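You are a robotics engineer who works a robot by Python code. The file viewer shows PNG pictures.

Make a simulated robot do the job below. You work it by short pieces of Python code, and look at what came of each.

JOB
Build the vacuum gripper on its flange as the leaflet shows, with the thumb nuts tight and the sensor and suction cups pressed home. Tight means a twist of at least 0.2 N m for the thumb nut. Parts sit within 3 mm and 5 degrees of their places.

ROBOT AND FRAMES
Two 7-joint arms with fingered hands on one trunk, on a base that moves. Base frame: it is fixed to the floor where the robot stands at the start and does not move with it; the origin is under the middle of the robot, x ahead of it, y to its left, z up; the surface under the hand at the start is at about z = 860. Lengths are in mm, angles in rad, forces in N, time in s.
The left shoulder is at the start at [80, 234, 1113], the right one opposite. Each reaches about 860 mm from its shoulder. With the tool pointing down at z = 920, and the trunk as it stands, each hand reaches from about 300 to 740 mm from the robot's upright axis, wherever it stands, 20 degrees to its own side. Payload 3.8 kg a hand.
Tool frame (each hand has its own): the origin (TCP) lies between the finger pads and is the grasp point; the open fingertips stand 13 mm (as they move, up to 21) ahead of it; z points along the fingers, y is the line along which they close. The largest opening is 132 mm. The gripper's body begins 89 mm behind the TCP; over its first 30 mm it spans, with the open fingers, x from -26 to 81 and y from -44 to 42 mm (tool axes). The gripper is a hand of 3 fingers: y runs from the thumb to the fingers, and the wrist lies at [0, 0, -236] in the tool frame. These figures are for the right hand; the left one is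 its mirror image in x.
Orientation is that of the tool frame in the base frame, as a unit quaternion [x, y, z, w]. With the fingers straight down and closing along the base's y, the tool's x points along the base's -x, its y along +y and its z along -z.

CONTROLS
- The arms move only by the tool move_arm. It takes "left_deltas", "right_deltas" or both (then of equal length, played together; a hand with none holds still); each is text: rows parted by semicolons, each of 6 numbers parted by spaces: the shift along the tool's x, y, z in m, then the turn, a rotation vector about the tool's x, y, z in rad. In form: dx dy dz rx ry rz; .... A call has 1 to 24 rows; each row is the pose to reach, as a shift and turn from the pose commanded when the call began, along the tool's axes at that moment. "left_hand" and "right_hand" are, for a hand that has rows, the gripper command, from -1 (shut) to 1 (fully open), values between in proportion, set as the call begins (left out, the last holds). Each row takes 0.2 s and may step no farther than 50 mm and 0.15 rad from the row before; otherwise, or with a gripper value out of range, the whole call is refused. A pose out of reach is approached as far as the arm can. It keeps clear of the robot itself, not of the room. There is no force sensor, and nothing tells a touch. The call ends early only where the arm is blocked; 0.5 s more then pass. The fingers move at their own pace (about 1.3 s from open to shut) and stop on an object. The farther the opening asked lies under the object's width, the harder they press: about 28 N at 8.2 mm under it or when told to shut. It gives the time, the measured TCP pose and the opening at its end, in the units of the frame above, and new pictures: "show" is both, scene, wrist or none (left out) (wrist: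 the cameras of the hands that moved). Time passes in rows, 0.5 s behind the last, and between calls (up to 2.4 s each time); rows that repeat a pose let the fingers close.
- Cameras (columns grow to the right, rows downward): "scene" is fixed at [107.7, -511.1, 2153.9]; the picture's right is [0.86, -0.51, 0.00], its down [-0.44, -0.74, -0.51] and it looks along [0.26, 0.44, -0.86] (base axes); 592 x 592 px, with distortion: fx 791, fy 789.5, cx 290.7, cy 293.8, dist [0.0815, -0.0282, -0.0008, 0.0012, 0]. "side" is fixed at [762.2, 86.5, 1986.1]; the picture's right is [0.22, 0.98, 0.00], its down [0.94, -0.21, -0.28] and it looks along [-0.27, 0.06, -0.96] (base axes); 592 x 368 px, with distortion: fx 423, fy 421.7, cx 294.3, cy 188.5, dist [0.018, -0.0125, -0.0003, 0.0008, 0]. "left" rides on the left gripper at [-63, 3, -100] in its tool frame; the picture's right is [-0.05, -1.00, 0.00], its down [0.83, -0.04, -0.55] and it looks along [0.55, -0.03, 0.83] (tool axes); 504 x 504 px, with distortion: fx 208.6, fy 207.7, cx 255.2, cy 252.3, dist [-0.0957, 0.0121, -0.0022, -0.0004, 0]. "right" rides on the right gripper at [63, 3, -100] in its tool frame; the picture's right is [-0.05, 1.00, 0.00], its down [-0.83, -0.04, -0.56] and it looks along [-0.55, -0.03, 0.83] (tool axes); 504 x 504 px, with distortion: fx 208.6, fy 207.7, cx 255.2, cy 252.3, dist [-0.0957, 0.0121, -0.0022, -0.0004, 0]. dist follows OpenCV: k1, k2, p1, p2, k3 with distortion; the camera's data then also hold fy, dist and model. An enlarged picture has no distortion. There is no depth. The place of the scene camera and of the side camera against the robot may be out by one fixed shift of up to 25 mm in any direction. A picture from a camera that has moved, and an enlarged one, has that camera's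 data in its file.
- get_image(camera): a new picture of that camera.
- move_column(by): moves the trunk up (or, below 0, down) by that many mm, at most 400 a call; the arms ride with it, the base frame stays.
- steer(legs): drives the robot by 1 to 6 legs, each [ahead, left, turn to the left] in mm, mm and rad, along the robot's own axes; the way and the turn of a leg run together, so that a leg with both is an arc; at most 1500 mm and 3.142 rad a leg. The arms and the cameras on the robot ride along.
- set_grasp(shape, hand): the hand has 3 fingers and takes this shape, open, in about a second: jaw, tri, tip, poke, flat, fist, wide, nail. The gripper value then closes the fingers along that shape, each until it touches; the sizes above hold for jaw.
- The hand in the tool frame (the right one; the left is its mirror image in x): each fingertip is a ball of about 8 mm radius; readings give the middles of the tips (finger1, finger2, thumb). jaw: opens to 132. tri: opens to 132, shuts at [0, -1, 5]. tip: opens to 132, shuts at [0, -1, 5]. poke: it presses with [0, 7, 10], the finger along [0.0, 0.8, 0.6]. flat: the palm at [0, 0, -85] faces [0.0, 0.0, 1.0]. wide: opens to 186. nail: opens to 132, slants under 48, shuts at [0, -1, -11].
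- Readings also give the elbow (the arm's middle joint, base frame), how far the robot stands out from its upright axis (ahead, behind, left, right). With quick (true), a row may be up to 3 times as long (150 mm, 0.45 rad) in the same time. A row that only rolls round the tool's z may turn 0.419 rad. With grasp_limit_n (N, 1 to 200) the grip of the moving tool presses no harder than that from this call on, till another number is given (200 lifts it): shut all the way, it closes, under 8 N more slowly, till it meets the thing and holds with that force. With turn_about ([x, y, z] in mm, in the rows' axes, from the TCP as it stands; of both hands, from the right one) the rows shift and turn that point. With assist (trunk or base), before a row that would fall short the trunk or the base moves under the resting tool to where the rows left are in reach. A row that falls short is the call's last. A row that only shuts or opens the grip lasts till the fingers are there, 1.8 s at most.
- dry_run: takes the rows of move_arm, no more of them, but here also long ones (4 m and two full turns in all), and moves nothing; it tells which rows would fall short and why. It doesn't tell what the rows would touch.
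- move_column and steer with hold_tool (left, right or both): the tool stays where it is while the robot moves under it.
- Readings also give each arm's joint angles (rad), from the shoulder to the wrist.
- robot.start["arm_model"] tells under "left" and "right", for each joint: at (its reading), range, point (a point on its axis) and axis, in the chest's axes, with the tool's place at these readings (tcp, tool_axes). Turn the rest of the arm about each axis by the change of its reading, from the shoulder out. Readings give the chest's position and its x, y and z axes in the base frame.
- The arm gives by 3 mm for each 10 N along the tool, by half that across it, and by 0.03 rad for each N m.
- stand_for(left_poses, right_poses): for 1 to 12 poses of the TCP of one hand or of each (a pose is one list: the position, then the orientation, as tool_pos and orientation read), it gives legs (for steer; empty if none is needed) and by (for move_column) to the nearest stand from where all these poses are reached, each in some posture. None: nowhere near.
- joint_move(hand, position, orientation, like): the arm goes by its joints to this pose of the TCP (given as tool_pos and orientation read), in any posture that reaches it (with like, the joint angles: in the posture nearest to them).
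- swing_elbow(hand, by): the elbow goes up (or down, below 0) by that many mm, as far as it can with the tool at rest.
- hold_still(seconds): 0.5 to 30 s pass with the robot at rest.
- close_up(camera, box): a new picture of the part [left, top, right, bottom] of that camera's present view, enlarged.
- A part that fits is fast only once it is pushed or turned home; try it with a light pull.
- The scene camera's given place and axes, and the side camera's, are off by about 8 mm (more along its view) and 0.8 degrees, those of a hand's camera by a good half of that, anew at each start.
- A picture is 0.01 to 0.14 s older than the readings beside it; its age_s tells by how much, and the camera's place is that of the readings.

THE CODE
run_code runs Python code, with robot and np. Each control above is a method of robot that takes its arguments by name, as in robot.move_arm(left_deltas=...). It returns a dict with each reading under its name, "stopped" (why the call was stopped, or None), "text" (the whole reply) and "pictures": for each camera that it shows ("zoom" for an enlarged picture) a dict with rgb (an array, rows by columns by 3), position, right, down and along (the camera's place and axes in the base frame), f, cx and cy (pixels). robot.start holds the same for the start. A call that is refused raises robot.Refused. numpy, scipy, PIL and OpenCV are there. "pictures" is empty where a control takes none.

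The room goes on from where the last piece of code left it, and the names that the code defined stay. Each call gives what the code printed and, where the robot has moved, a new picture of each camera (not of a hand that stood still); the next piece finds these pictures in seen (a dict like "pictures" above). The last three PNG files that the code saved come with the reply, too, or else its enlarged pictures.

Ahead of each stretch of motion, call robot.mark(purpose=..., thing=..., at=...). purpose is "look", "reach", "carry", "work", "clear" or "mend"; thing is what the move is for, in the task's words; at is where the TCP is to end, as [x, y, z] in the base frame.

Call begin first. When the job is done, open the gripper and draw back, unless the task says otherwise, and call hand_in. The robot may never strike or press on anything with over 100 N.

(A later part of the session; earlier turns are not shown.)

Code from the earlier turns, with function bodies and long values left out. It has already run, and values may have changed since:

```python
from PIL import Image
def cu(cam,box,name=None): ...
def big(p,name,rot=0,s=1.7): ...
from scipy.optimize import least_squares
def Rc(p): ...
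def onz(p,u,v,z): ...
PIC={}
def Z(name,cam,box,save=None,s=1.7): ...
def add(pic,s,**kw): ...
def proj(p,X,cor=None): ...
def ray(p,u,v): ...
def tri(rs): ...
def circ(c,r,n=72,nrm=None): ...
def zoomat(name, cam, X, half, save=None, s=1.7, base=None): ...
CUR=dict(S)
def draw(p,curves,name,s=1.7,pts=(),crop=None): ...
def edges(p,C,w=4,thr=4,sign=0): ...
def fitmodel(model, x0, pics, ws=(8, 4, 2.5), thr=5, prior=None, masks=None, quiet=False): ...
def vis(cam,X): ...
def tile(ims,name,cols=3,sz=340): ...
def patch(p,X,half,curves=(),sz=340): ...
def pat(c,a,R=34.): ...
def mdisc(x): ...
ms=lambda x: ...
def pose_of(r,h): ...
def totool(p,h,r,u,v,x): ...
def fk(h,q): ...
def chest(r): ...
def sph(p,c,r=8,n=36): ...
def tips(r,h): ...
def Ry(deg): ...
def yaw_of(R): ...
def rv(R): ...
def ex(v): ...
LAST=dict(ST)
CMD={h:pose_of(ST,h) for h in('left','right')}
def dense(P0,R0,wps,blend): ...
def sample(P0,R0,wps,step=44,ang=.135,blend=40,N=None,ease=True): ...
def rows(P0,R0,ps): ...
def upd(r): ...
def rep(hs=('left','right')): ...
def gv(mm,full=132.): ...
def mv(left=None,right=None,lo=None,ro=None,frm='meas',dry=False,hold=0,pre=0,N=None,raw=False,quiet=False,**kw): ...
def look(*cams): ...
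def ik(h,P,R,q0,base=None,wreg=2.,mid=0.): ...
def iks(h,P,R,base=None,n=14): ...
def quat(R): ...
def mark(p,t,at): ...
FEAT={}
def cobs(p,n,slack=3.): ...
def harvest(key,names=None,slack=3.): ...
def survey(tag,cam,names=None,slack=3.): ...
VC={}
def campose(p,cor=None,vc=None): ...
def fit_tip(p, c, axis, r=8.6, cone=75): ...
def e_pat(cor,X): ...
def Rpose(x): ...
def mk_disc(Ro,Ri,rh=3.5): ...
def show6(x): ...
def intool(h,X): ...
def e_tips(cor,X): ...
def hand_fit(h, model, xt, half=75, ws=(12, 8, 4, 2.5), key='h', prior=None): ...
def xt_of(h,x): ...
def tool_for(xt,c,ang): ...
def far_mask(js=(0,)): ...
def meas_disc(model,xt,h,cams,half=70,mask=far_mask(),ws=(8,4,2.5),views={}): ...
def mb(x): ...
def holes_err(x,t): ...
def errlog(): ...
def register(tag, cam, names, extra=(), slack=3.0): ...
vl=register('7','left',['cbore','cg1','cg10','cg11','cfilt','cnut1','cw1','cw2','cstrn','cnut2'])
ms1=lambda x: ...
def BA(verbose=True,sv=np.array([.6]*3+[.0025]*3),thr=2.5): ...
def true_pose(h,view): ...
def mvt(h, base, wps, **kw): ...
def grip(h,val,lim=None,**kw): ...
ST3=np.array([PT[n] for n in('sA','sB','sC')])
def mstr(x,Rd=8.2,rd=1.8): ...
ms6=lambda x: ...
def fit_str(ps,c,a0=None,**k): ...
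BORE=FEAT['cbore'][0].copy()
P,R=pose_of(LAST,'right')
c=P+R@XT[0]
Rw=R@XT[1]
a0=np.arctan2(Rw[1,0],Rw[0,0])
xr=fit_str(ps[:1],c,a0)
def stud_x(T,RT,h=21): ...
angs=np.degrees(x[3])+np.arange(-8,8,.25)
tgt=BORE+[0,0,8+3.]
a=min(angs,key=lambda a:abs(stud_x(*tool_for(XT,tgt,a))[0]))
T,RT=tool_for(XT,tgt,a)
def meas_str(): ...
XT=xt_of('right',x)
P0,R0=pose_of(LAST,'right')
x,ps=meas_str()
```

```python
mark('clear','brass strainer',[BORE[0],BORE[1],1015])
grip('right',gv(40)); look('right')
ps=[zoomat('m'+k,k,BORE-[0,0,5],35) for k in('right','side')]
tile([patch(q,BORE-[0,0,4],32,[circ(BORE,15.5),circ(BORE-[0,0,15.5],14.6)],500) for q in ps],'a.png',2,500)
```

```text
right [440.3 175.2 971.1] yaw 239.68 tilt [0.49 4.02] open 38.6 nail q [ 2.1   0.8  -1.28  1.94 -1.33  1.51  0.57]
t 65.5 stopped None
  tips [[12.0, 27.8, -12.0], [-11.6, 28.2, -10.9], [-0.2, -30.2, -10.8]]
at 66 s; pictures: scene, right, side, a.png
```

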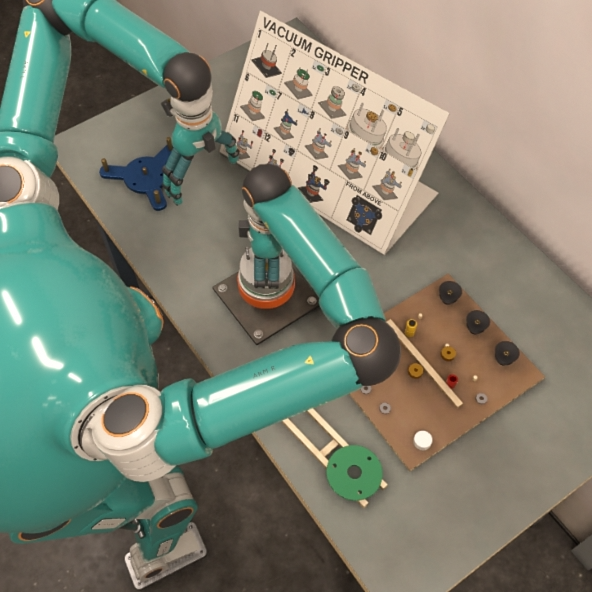

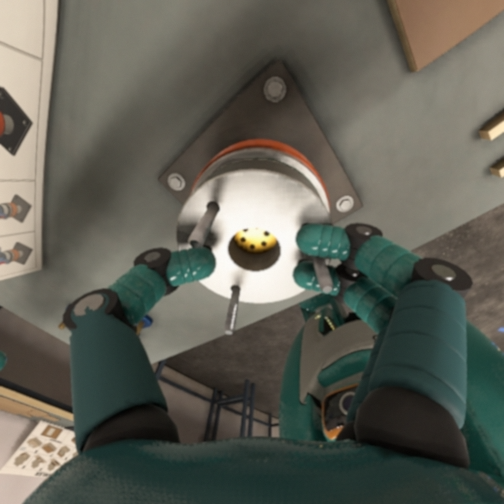

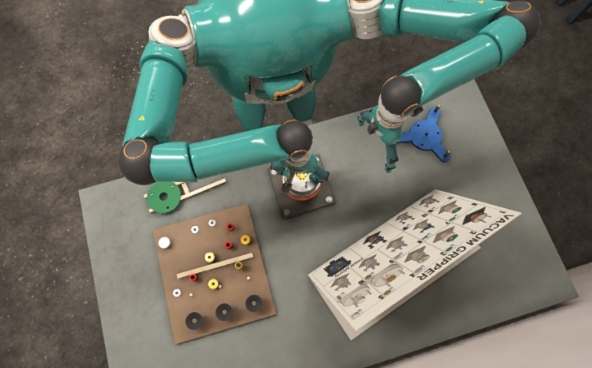

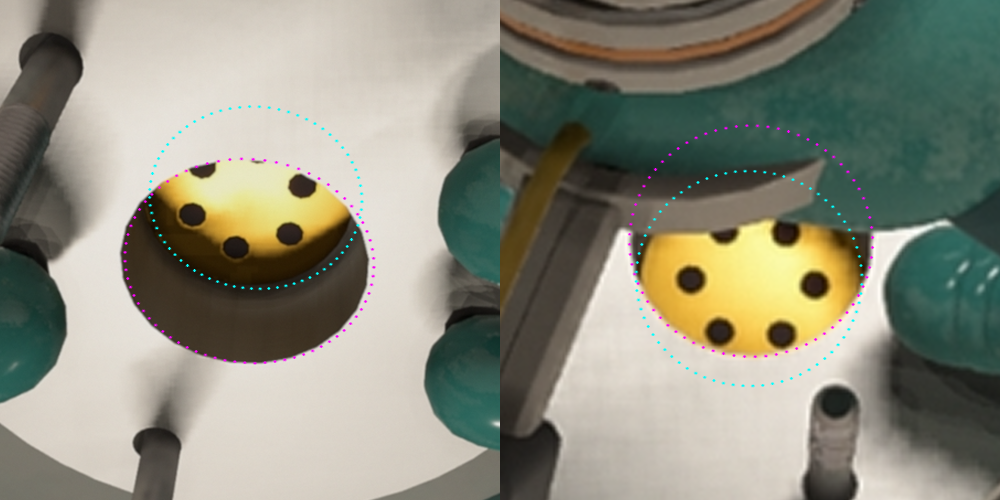

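```python
FEAT.pop('cstrn'); f_=FEAT['cfilt'][0].copy(); P0,R0=pose_of(LAST,'right')
mark('reach','white filter',[f_[0],f_[1],871])
ps_=sample(P0,R0,[(P0+[0,0,38],R0)],step=14,ease=False)
ps_+=sample(*ps_[-1],[(P0+[0,0,60],R0),([f_[0]-15,f_[1]+70,1000],242),([f_[0],f_[1],930],242),([f_[0],f_[1],895],242)],step=42,blend=30)
r=mv(right=ps_,raw=True)
def own_fit(h,X,rad,half=40,rin=None,save='a.png'):
    look(h); p=zoomat('own',h,X,half)
    m=lambda x:[circ(x[:3],x[3],60)]+([circ(x[:3],rin,24)] if rin else [])
    x=fitmodel(m,[*X,rad],[p],ws=(14,8,4,2.5),masks=far_mask(),prior=[50,50,.001,.3],quiet=True); print('seen',x.round(2),'in tool',intool(h,x[:3]).round(2))
    if save: draw(p,m(x),save,1.2)
    return x
x=own_fit('right',f_,14.75)
```

```text
right [ 523.  -205.3  893.1] yaw 241.87 tilt [-0.17  0.28] open 38.9 nail q [ 1.62  1.59 -1.26  1.8  -1.42  1.43 -0.48]
t 69.2 stopped None
seen [ 524.44 -205.71  884.83   14.6 ] in tool [ 1.5  -0.29  8.26]
at 69 s; pictures: scene, right, side, a.png
```

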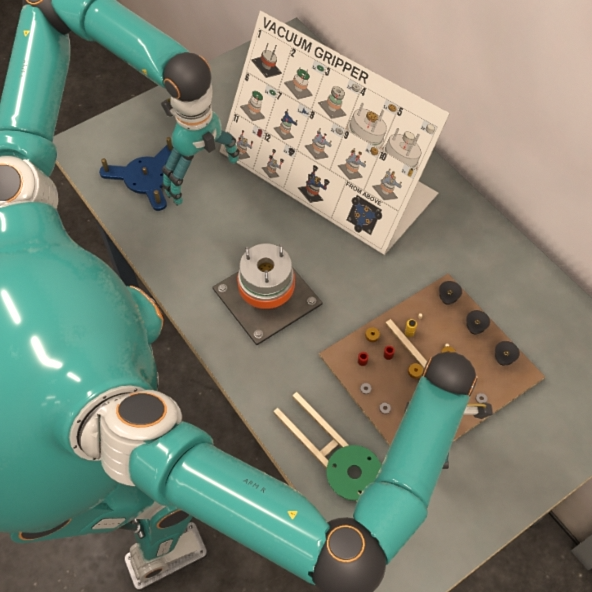

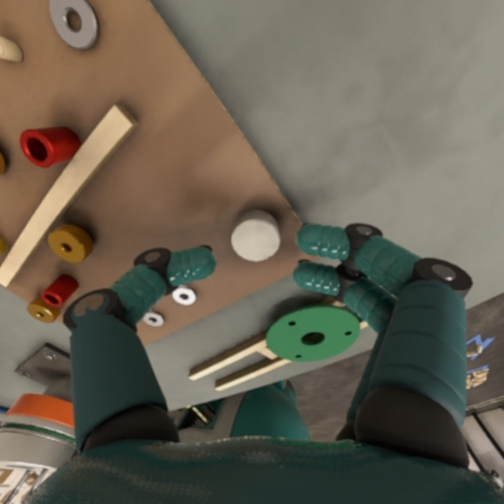

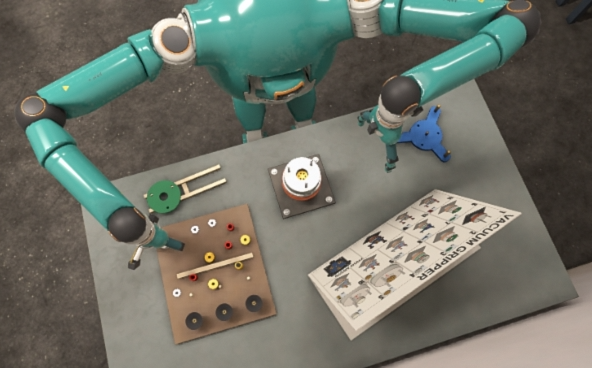

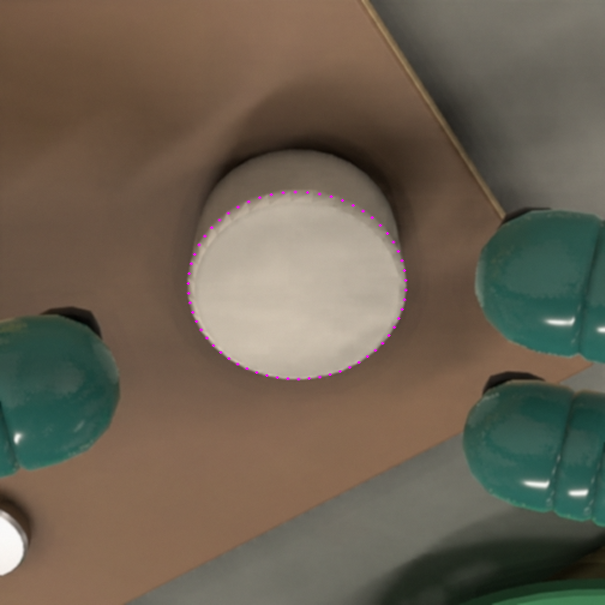

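```python
P=np.r_[(x[:2]+f_[:2])/2,870.8]
r=mv(right=[(P,242)],step=11)
grip('right',-1,5); x=own_fit('right',f_,14.7,save=None); a=PIC['own']['rgb']
mark('carry','white filter',[BORE[0],BORE[1],972])
r=mv(right=[(CMD['right'][0]+[0,0,18],None)],frm='cmd',step=9); print(LAST['right_fingertips'])
x2=own_fit('right',f_+[0,0,18],14.7,save=None); tile([a,PIC['own']['rgb']],'a.png',2,500)
```

```text
right [ 522.3 -207.   872.1] yaw 242.46 tilt [-0.17 -0.2 ] open 38.9 nail q [ 1.59  1.56 -1.31  1.8  -1.46  1.37 -0.48]
t 70.3 stopped None
right [ 522.4 -207.2  872.6] yaw 242.34 tilt [-0.17 -0.2 ] open 20.4 nail q [ 1.59  1.57 -1.31  1.8  -1.46  1.37 -0.48]
t 71.8 stopped None
  tips [[12.6, 16.9, -11.1], [-11.5, 17.0, -11.0], [-0.2, -21.9, -11.5]]
seen [ 523.6  -205.68  884.83   14.24] in tool [  0.34  -1.85 -12.24]
right [ 522.7 -205.1  888.9] yaw 242.46 tilt [-0.17 -0.2 ] open 19.7 nail q [ 1.62  1.58 -1.29  1.8  -1.44  1.41 -0.49]
t 72.6 stopped None
[[12.6, 16.9, -11.1], [-11.4, 17.9, -9.6], [-0.2, -21.9, -11.5]]
seen [ 524.33 -206.41  902.83   13.9 ] in tool [  2.04   0.46 -13.93]
at 73 s; pictures: scene, right, side, a.png
```

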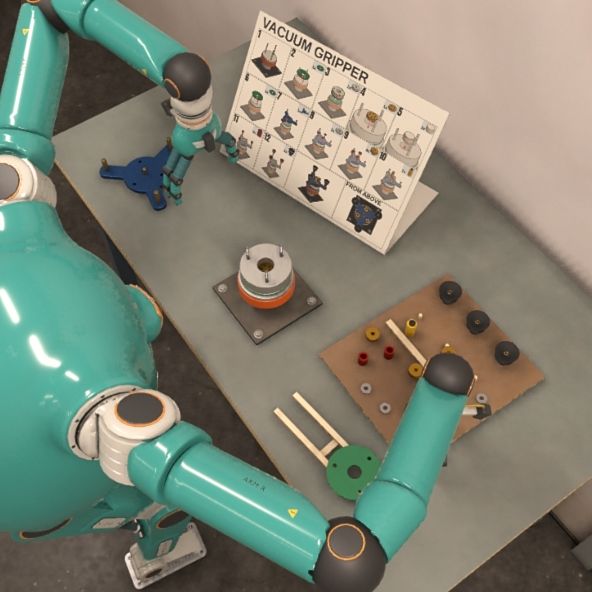

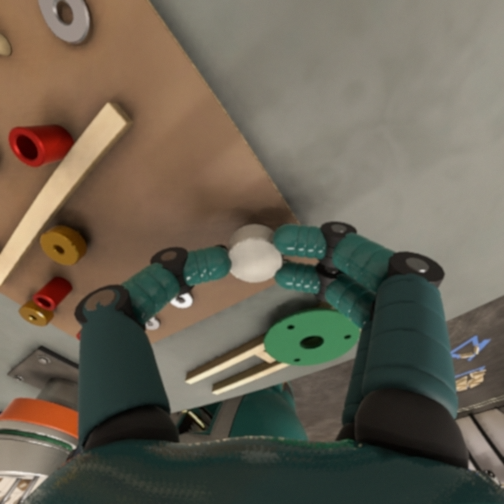

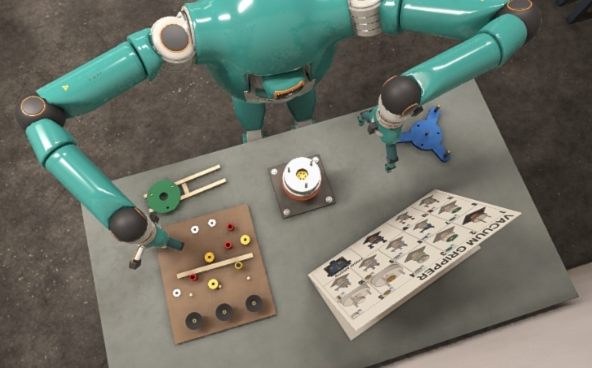

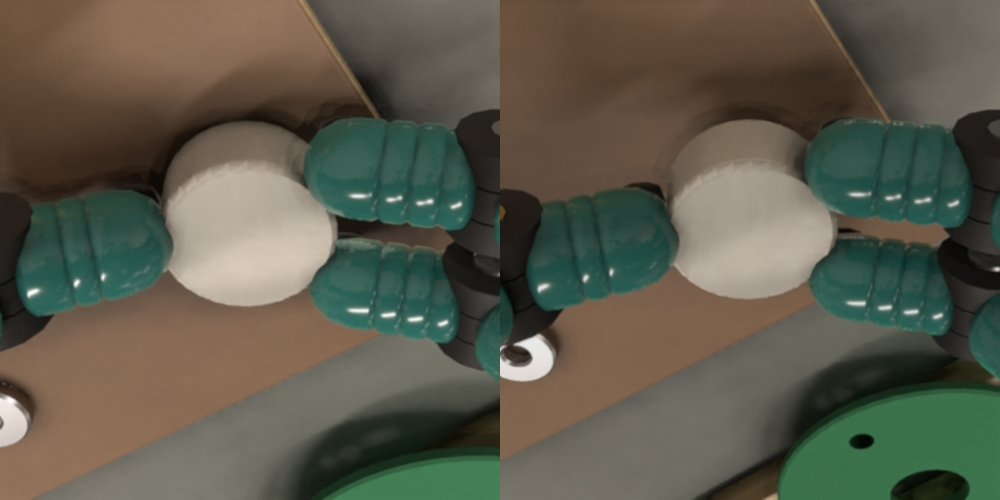

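```python
yw=245; T=np.r_[BORE[:2],1011]-Ry(yw)@[0,-1,0]; P0=pose_of(LAST,'right')[0]
r=mv(right=[(P0+[-5,10,60],None),([T[0]+20,T[1]-90,1030],yw),(T+[0,0,12],yw),(T,yw)],step=36); print(LAST['right_fingertips'])
def mk_cyl(r,h,rb=None,rin=None,ch=0.):
    def m(x):
        R=ex([x[3],x[4],0]); out=[circ([0,0,-ch],r,60)@R.T+x[:3],circ([0,0,-h+ch],rb or r,60)@R.T+x[:3]]
        if rin: out.append(circ([0,0,0],rin,32)@R.T+x[:3])
        return out
    return m
def fing_mask(h,pad=9.5):
    P,R=pose_of(LAST,h); T=tips(LAST,h); sl=.85 if LAST[h+'_shape']=='nail' else .4
    segs=[]
    for k,t in enumerate(T):
        sg=1 if k<2 else -1; d=t+R@[0,sg*sl*22,-22*np.sqrt(1-sl*sl)]; e=d+R@[0,sg*15,-28]
        segs+=list(np.linspace(t,d,6))+list(np.linspace(d,e,6))
    segs=np.array(segs)
    def m(p,C):
        o,_=campose(p); v=C-o; L=np.linalg.norm(v,axis=1); v/=L[:,None]; w=segs-o; t=v@w.T; dist=np.sqrt(np.maximum((w**2).sum(1)[None]-t**2,0))
        return ~((dist<pad)&(t<L[:,None]+4)).any(1)
    return m
def cyl_mask(h):
    fm=fing_mask(h)
    def m(p,j,C):
        o,_=campose(p); n=C-C.mean(0); far=((o-C)*n).sum(1)<0
        return fm(p,C)&(far if j==0 else ~far if j==1 else True)
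    return m
mf=mk_cyl(14.7,14.6,ch=.4)
look(); P,R=pose_of(LAST,'right'); c=P+R@[0,-1,-12]
ps=[zoomat('m'+k,k,c-[0,0,7],35) for k in('right','left','side','scene')]; ps[1]['view']=vl
x=fitmodel(mf,[*c,0,0],ps[:3],ws=(14,8,4,2.5),masks=cyl_mask('right'),prior=[9,9,9,.1,.1]); print(x[:3].round(2),np.degrees(x[3:]).round(1),intool('right',x[:3]))
tile([patch(q,x[:3]-[0,0,7],28,mf(x),500) for q in ps],'a.png',2,500)
```

```text
right [ 440.6  174.9 1011.9] yaw 244.57 tilt [-0.11  0.03] open 0.0 nail q [ 2.13  0.74 -1.23  1.85 -1.28  1.65  0.47]
t 75.8 stopped None
[[11.7, 3.5, -11.2], [-12.8, 4.0, -9.9], [0.2, -7.7, -11.9]]
   n 28 med 0.34 [ 440.22  172.87 1022.55] [-19.1 -27. ] [  0.5039239    2.00176279 -10.65236946]
at 76 s; pictures: scene, right, side, a.png
```

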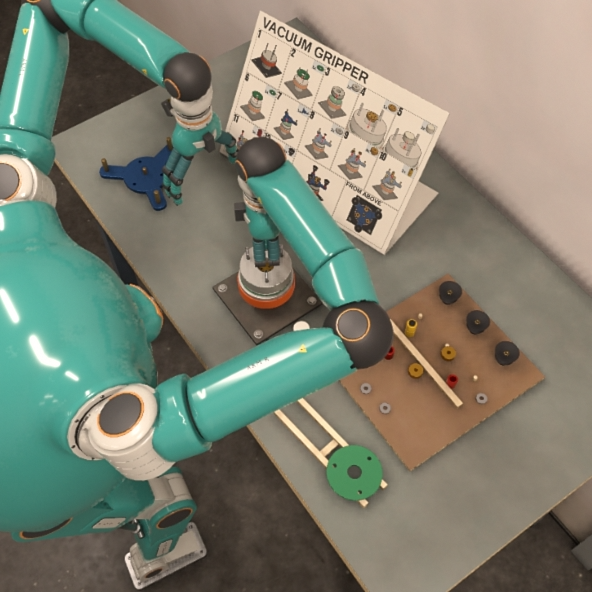

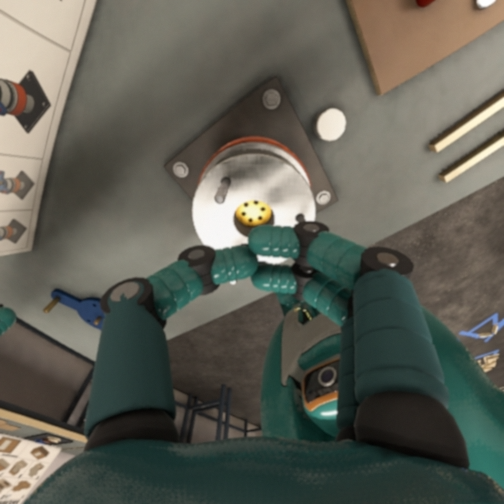

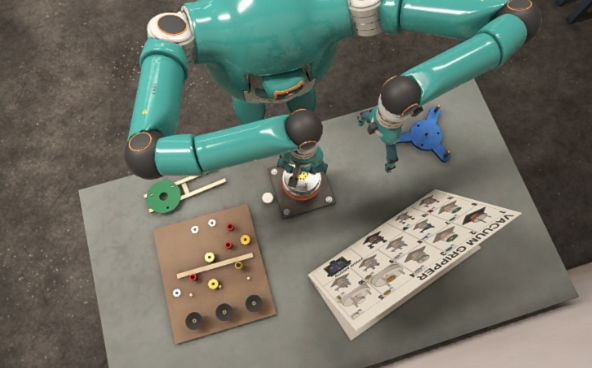

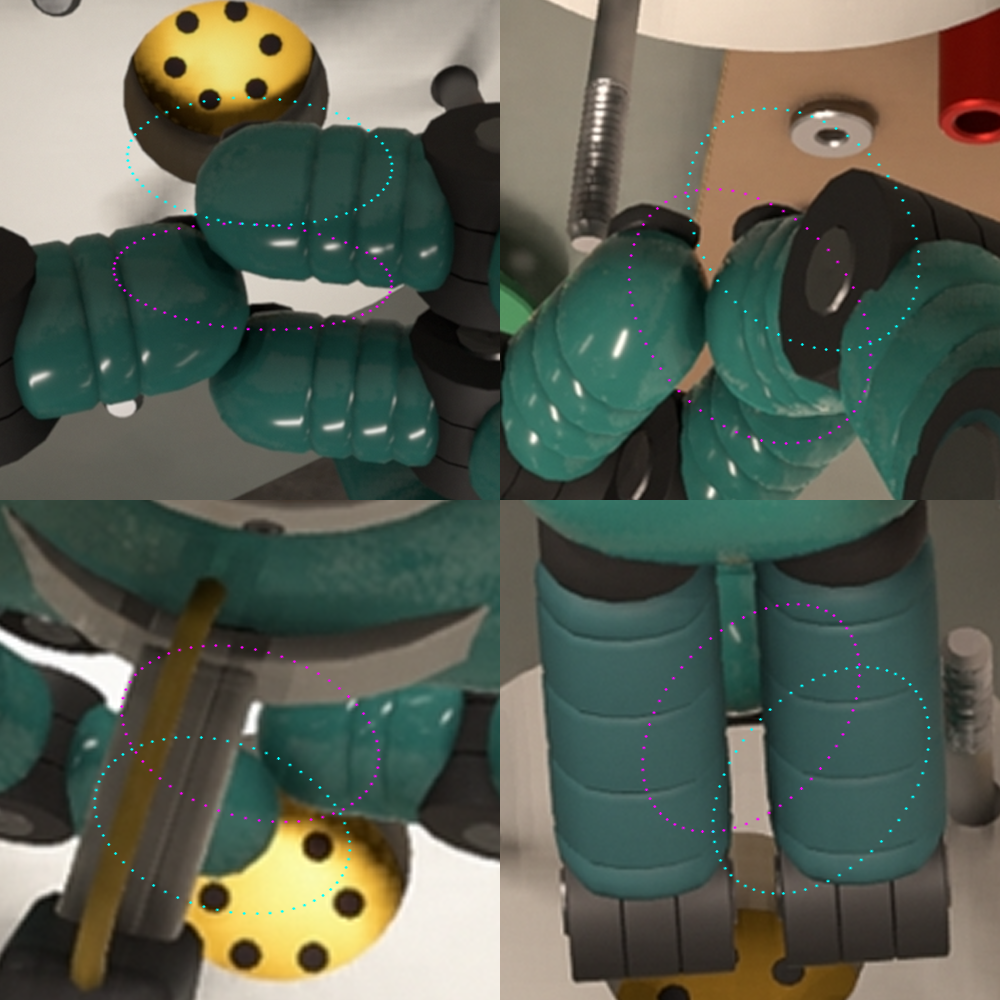

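```python
FEAT.pop('cfilt')
g=onz(CUR['side'],267.5,197.5,875); print(g)
ps=[zoomat('m'+k,k,g,45) for k in('right','side','scene')]
m=lambda x:[circ(x[:3]-[0,0,.4],14.7,60),circ(x[:3]-[0,0,x[3]-.4],14.7,60)]
x=fitmodel(m,[*g,14.6],ps[:2],ws=(14,8,4,2.5),masks=cyl_mask('right'),prior=[9,9,1,.3]); print(x)
x2=fitmodel(m,x,ps[1:],ws=(4,2.5),masks=cyl_mask('right'),prior=[9,9,3,.3]); print(x2); F2=x2
tile([patch(q,x2[:3],45,m(x2),500) for q in ps],'a.png',2,500)
print(onz(PIC['D2f'],172/2,313/2,868),onz(PIC['D2f'],305/2,745/2,868))
```

```text
[455.0394549   80.17040934 875.        ]
   n 109 med 0.38 [456.93818734  80.02083609 878.5146602   12.22086992]
   n 83 med 0.12 [455.76816104  79.98876392 875.81685348  12.28090903]
[371.821934    96.37705977 868.        ] [475.13166093 106.30812307 868.        ]
at 76 s; pictures: a.png
```

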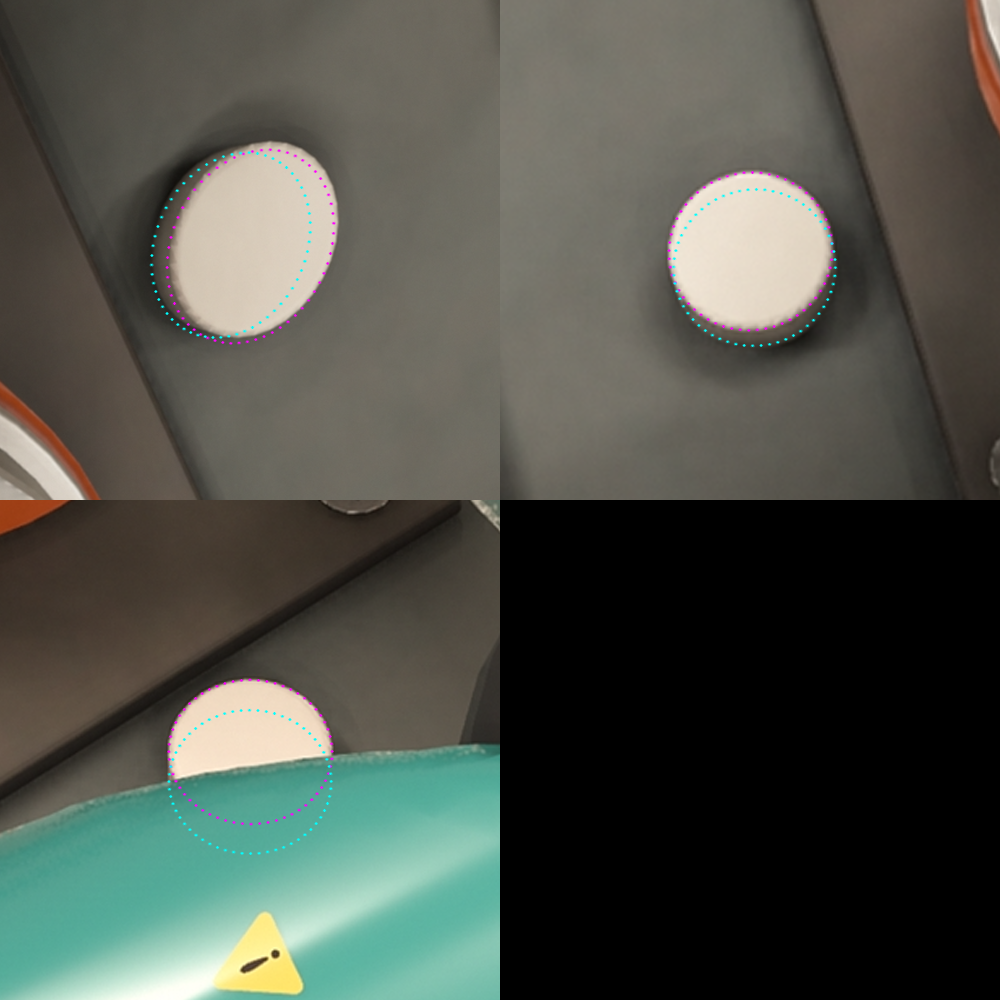

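```python
P,R=pose_of(LAST,'right'); c=P+R@[-45,0,-130]
grid=[np.array([P+R@[xx,yy,zz] for zz in np.arange(-170,-99,10)]) for xx,yy in[(-40,0),(-50,0),(-60,0)]]
p=zoomat('a','scene',c,60); Image.fromarray(patch(p,c,60,grid,700)).save('a.png')
P,R=pose_of(LAST,'left'); c=P+R@[45,0,-130]
grid=[np.array([P+R@[xx,yy,zz] for zz in np.arange(-170,-99,10)]) for xx,yy in[(40,0),(50,0),(60,0)]]
p=zoomat('a','side',c,60); Image.fromarray(patch(p,c,60,grid,700)).save('b.png')
```

```text
at 76 s; pictures: a.png, b.png
```

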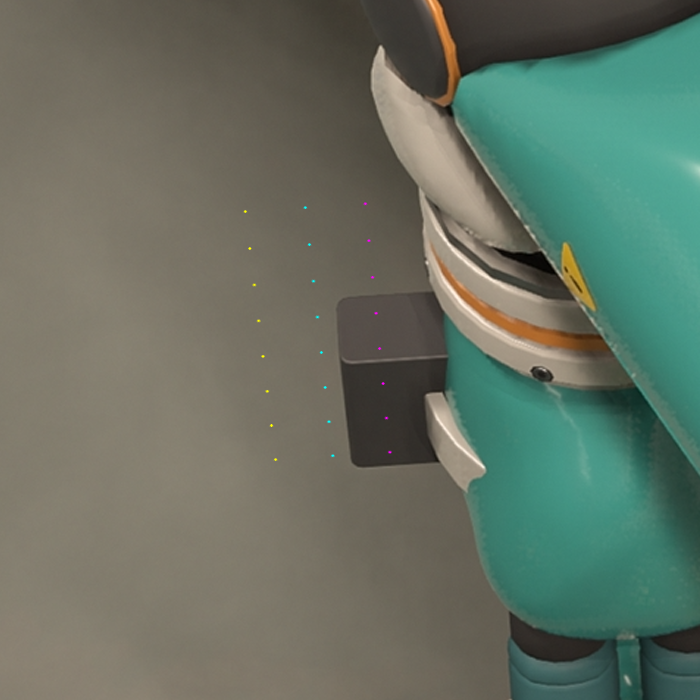

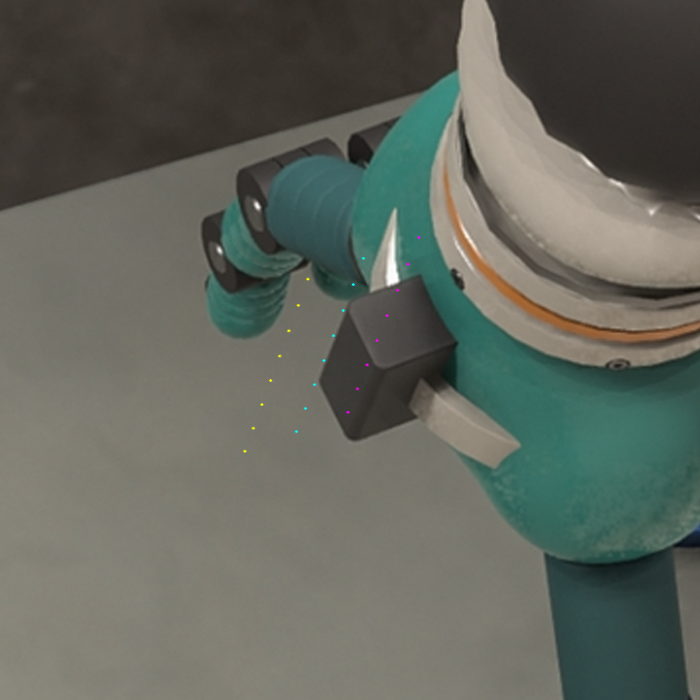

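```python
f_=F2[:3].copy(); P0=pose_of(LAST,'right')[0]
mark('mend','white filter',[f_[0],f_[1],860])
r=mv(right=[(P0+[0,-8,14],235),([f_[0],f_[1]-6,1010],195),([f_[0],f_[1]-1,890],195)],ro=gv(41),step=36,blend=25)
x=own_fit('right',f_,14.7)
x2=fitmodel(m,F2,[zoomat('a','scene',f_,45),zoomat('b','side',f_,45)],masks=cyl_mask('right'),prior=[9,9,3,.3]); print(x2)
```

```text
right [455.9  79.6 890.2] yaw 195.11 tilt [0.23 0.11] open 38.2 nail q [ 1.92  1.   -1.43  2.06 -1.5   1.41  1.22]
t 78.5 stopped None
seen [456.15  78.67 875.82  14.59] in tool [ 0.98  0.07 14.38]
   n 58 med 0.12 [455.7287329   79.9985519  875.80255771  13.90115761]
at 78 s; pictures: scene, right, side, a.png
```

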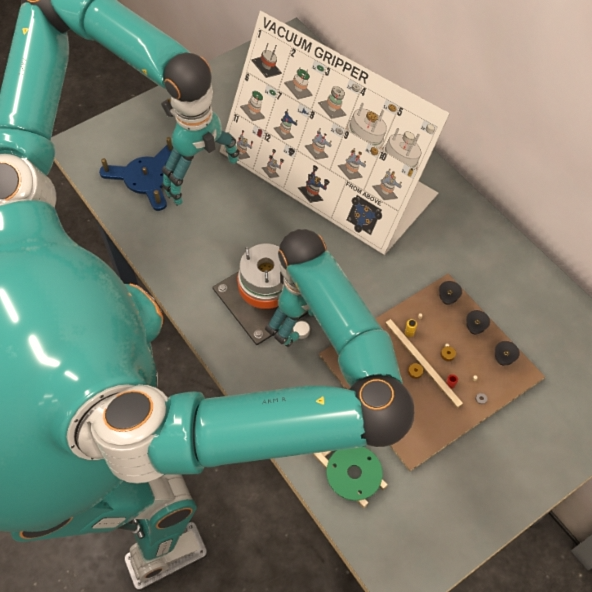

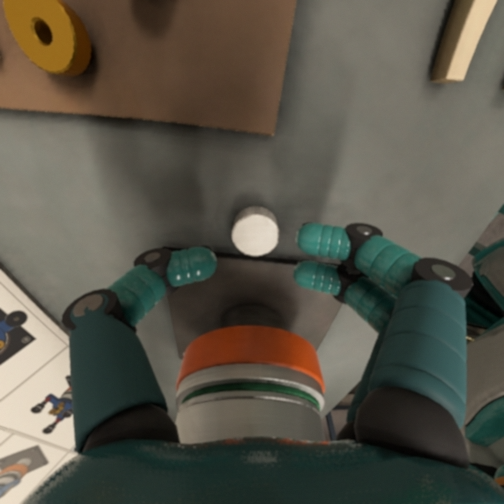

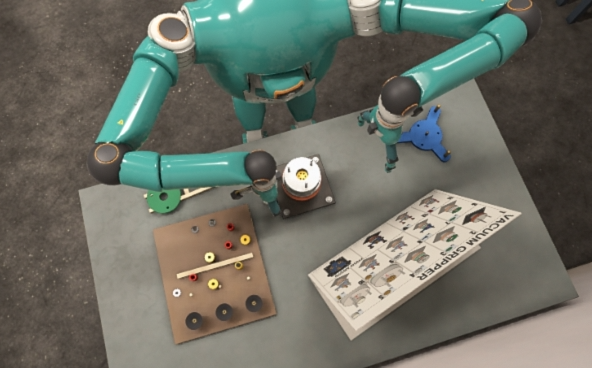

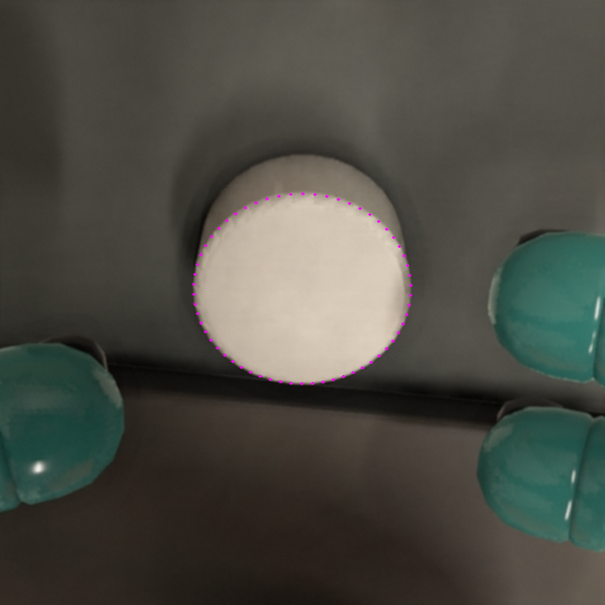

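```python
P=np.r_[(x[:2]+f_[:2])/2,859.6]
r=mv(right=[(P,195)],step=11)
grip('right',-1,3); x=own_fit('right',f_,14.7,save=None); a=PIC['own']['rgb']
mark('carry','white filter',[BORE[0],BORE[1],970])
r=mv(right=[(CMD['right'][0]+[0,-2,24],None)],frm='cmd',step=8); print(LAST['right_fingertips'])
P,R=pose_of(LAST,'right'); x2=own_fit('right',P+[0,0,15.5],14.7,save=None); q=zoomat('b','scene',P+[0,0,8],40)
tile([a,PIC['own']['rgb'],patch(q,P+[0,0,8],35,[sph(q,t) for t in tips(LAST,'right')],500)],'a.png',2,500)
```

```text
right [457.2  79.1 858. ] yaw 195.11 tilt [0.48 0.06] open 38.2 nail q [ 1.86  0.97 -1.46  2.06 -1.57  1.38  1.23]
t 79.4 stopped None
right [456.8  79.  858.5] yaw 195.11 tilt [0.48 0.06] open 20.9 nail q [ 1.86  0.97 -1.46  2.06 -1.57  1.38  1.23]
t 80.7 stopped None
  tips [[12.2, 17.2, -9.7], [-12.1, 18.2, -10.4], [-0.4, -22.9, -11.1]]
seen [457.39  80.38 875.82  14.79] in tool [ -1.16  -1.07 -17.31]
right [456.5  77.4 883.5] yaw 195.11 tilt [0.32 0.04] open 20.7 nail q [ 1.9   1.   -1.42  2.07 -1.52  1.41  1.22]
t 82.1 stopped None
[[11.3, 17.9, -11.4], [-12.1, 18.2, -10.4], [-0.4, -22.9, -11.1]]
seen [456.67  78.82 899.    15.04] in tool [ -1.32  -0.62 -15.5 ]
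at 82 s; pictures: scene, right, side, a.png
```

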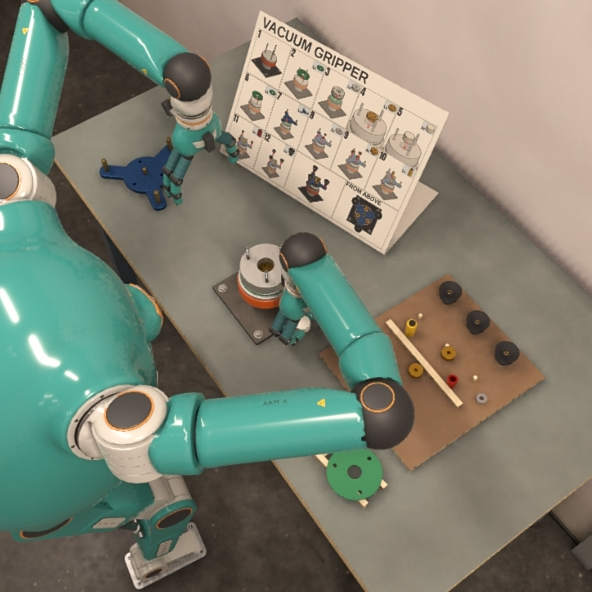

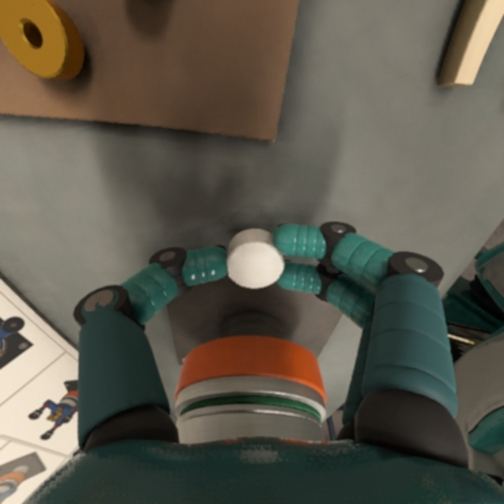

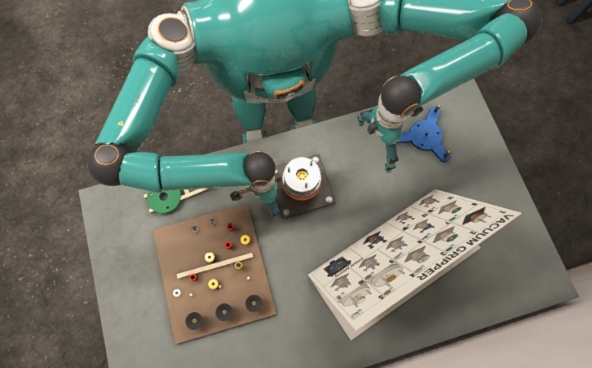

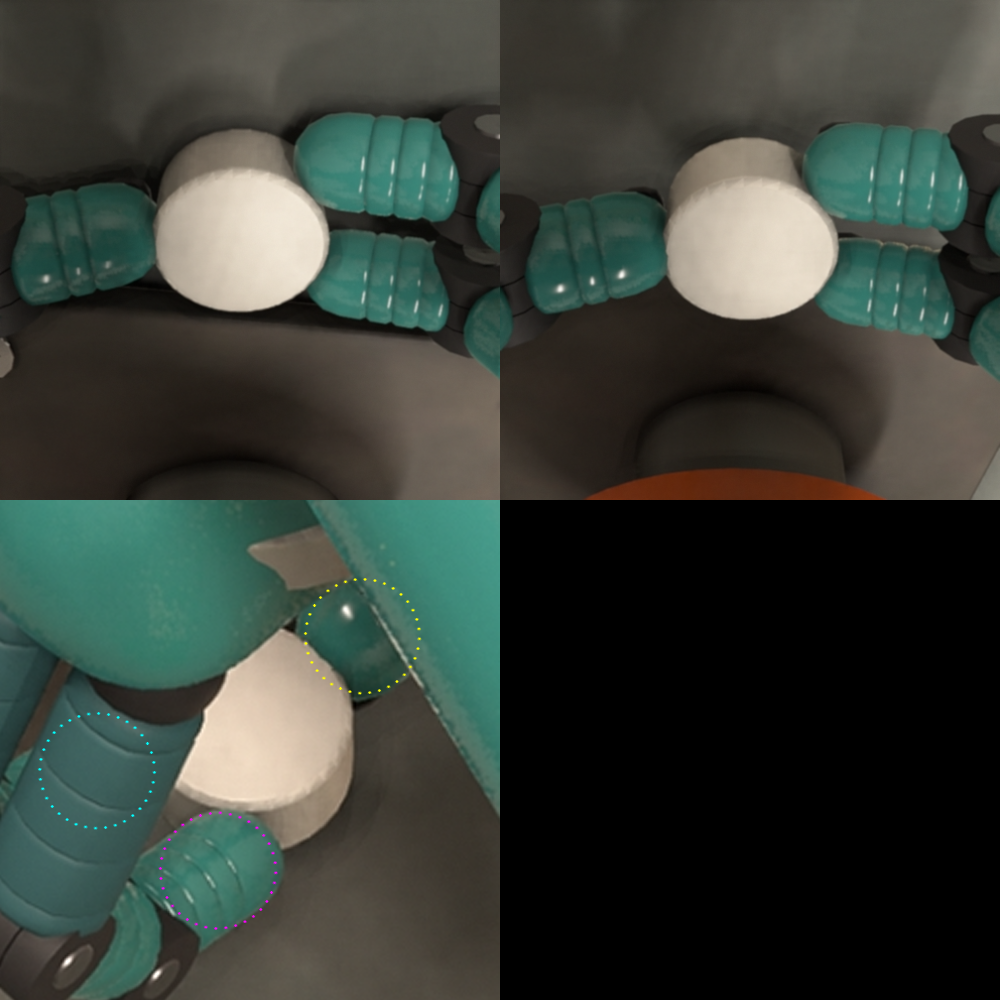

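```python
yw=244; T=np.r_[BORE[:2],1008]-Ry(yw)@[-.7,-.8,0]; P0=pose_of(LAST,'right')[0]
r=mv(right=[([P0[0],P0[1]-2,1018],198),(T+[0,0,12],yw),(T,yw)],step=30,blend=18); print(LAST['right_fingertips'])
mf=mk_cyl(14.7,14.0,ch=.4)
def meas_cyl(h,model,xt,cams=('right','left','side','scene'),half=28,zc=7,ws=(10,6,4,2.5),use=None,prior=[9,9,9,.1,.1]):
    look('right','left'); P,R=pose_of(LAST,h); c=P+R@xt[0]; n=R@xt[1]; t=np.array([-n[1],n[0]])
    ps=[zoomat('m'+k,k,c-[0,0,zc],half+6) for k in cams]
    for q in ps: q['view']=OBSV.get(q['cam'])
    x=fitmodel(model,[*c,*t],[q for q in ps if use is None or q['cam'] in use],ws=ws,masks=cyl_mask(h),prior=prior)
    n=ex([x[3],x[4],0])[:,2]; print(x[:3].round(2),'tilt',np.degrees(x[3:5]).round(1),'in tool',intool(h,x[:3]).round(1))
    tile([patch(q,x[:3]-[0,0,zc],half,model(x),500) for q in ps],'a.png',2,500)
    return x,ps,(R.T@(x[:3]-P),R.T@n)
OBSV={'left':vl}
x,ps,XC=meas_cyl('right',mf,(np.array([-.7,-.8,-16.5]),np.array([0,0,-1.])),use=('left','side','scene'))
```

```text
right [ 440.   176.2 1008.3] yaw 243.87 tilt [-0.06  0.25] open 20.7 nail q [ 2.1   0.74 -1.23  1.85 -1.29  1.64  0.48]
t 84.9 stopped None
[[11.3, 15.4, -10.6], [-12.1, 18.2, -10.4], [-0.4, -22.9, -11.1]]
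   n 86 med 0.3 [ 439.19  177.61 1023.87] tilt [-1.5 -0.3] in tool [ -1.4  -1.  -15.6]
at 85 s; pictures: scene, right, side, a.png
```

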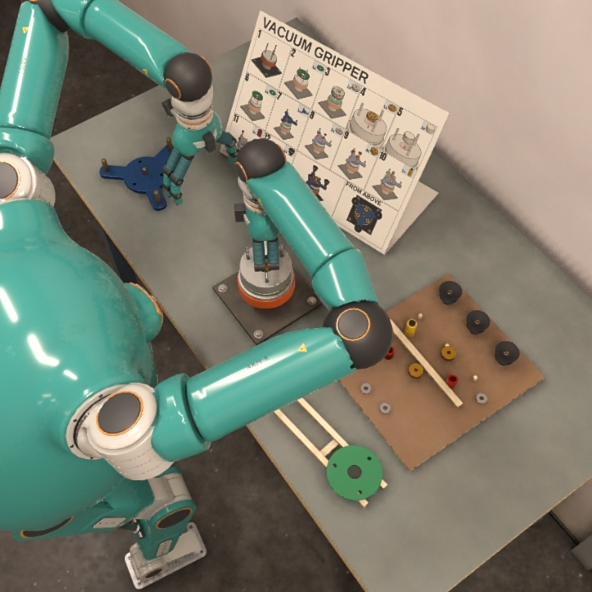

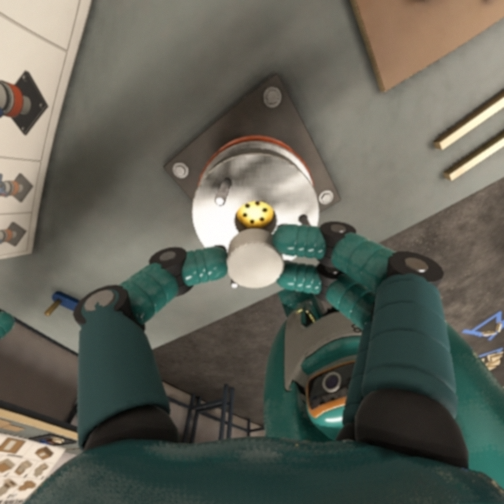

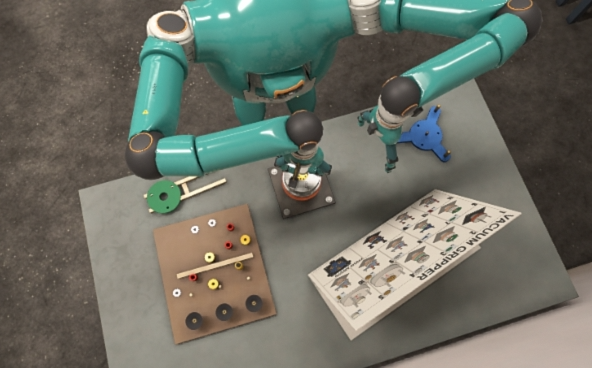

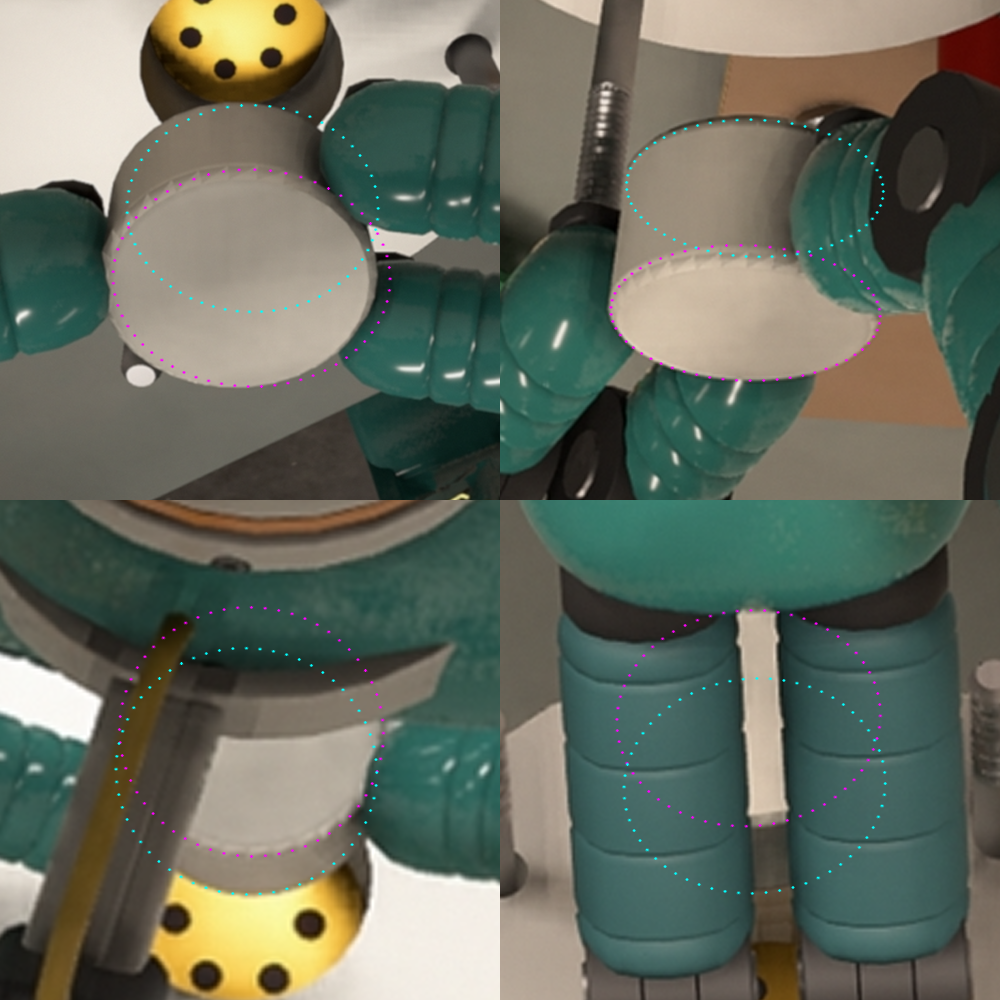

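```python
VN=[100]
def reg_edges(p,curves,mask=None,ws=(12,6,3),quiet=False):
    # curves: list of (points, kind) fixed in the room; gives this picture its own pose correction
    VN[0]+=1; v='e%d'%VN[0]; p['view']=v; VC[v]=np.zeros(6); sg=np.array([.6]*3+[.0025]*3)
    for w in ws:
        E=[]
        for C,kind in curves:
            q,N,ok=edges(p,C,w,6); o,_=campose(p); far=((o-C)*(C-C.mean(0))).sum(1)<0
            if kind=='far': ok&=far
            if kind=='near': ok&=~far
            if mask: ok&=mask(p,C)
            E.append((C,q,N,ok))
        def f(d):
            VC[v]=d; return np.r_[np.concatenate([((proj(p,C)-q)*N).sum(1)[ok] for C,q,N,ok in E]),.5*d/sg]
        s=least_squares(f,VC[v],loss='cauchy',f_scale=.5,x_scale=sg); VC[v]=s.x
    if not quiet: print('  reg n',len(s.fun)-6,'med',np.median(abs(s.fun[:-6])).round(2),s.x[:3].round(2),np.degrees(s.x[3:]).round(2))
    return v
def ball_mask(c,r):
    def m(p,C):
        o,_=campose(p); v=C-o; v/=np.linalg.norm(v,axis=1)[:,None]; w=np.array(c)-o; t=v@w; return np.sqrt(np.maximum(w@w-t*t,0))>r
    return m
def AND(*ms): return lambda p,C: np.all([m(p,C) for m in ms],0)
def tool_cyl(h,xc,c,yaw):
    # tool pose that puts the held part's axis upright at c, near the given yaw
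    R=Ry(yaw); n=R@xc[1]; ax=np.cross(n,[0,0,1.]); R=ex(ax/max(np.linalg.norm(ax),1e-9)*np.arcsin(min(1,np.linalg.norm(ax))))@R
    return np.array(c)-R@xc[0],R
XC=(XC[0]+[0,-.3,0],XC[1]); tgt=BORE+[0,0,14+2.5]
yw=min(np.arange(236,252,.25),key=lambda y:abs(stud_x(*tool_cyl('right',XC,tgt,y))[0])); T,RT=tool_cyl('right',XC,tgt,yw); print(yw)
r=mv(right=[(T+[0,0,30],RT),(T,RT)],step=8,ang=.04,blend=3); print(LAST['right_fingertips'])
def static_body(): return [(circ(BORE-[0,0,.7],45.8,120),'far'),(circ(BORE,15.5,60),'all')]+[(circ(s_,1.75,24),'all') for s_ in ST3]
def reg_own(h,static,held_c,held_r,center,half=60):
    look(h); p=zoomat('reg',h,center,half); v=reg_edges(p,static,AND(fing_mask(h,10.5),ball_mask(held_c,held_r))); OBSV[h]=v
    draw(p,[C for C,k in static],'b.png',1.6); return v
P,R=pose_of(LAST,'right'); reg_own('right',static_body(),P+R@XC[0]-[0,0,7],17,BORE+[0,0,10])
x,ps,XC2=meas_cyl('right',mf,XC); print('bottom-bore',(x[:3]+ex([x[3],x[4],0])@[0,0,-14]-BORE).round(2))
```

```text
241.75
right [438.4 177.1 972. ] yaw 241.75 tilt [-0.53  1.67] open 20.7 nail q [ 2.03  0.74 -1.26  1.9  -1.36  1.57  0.53]
t 86.6 stopped None
[[11.3, 15.4, -10.6], [-12.1, 18.2, -10.4], [-0.4, -22.9, -11.1]]
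  reg n 112 med 0.33 [ 1.78  0.34 -0.9 ] [0.04 0.07 0.09]
   n 116 med 0.35 [438.79 177.28 987.97] tilt [0.4 0.2] in tool [ -0.1  -0.7 -16. ]
bottom-bore [-0.09  0.12  3.01]
at 87 s; pictures: scene, right, side, b.png, a.png
```

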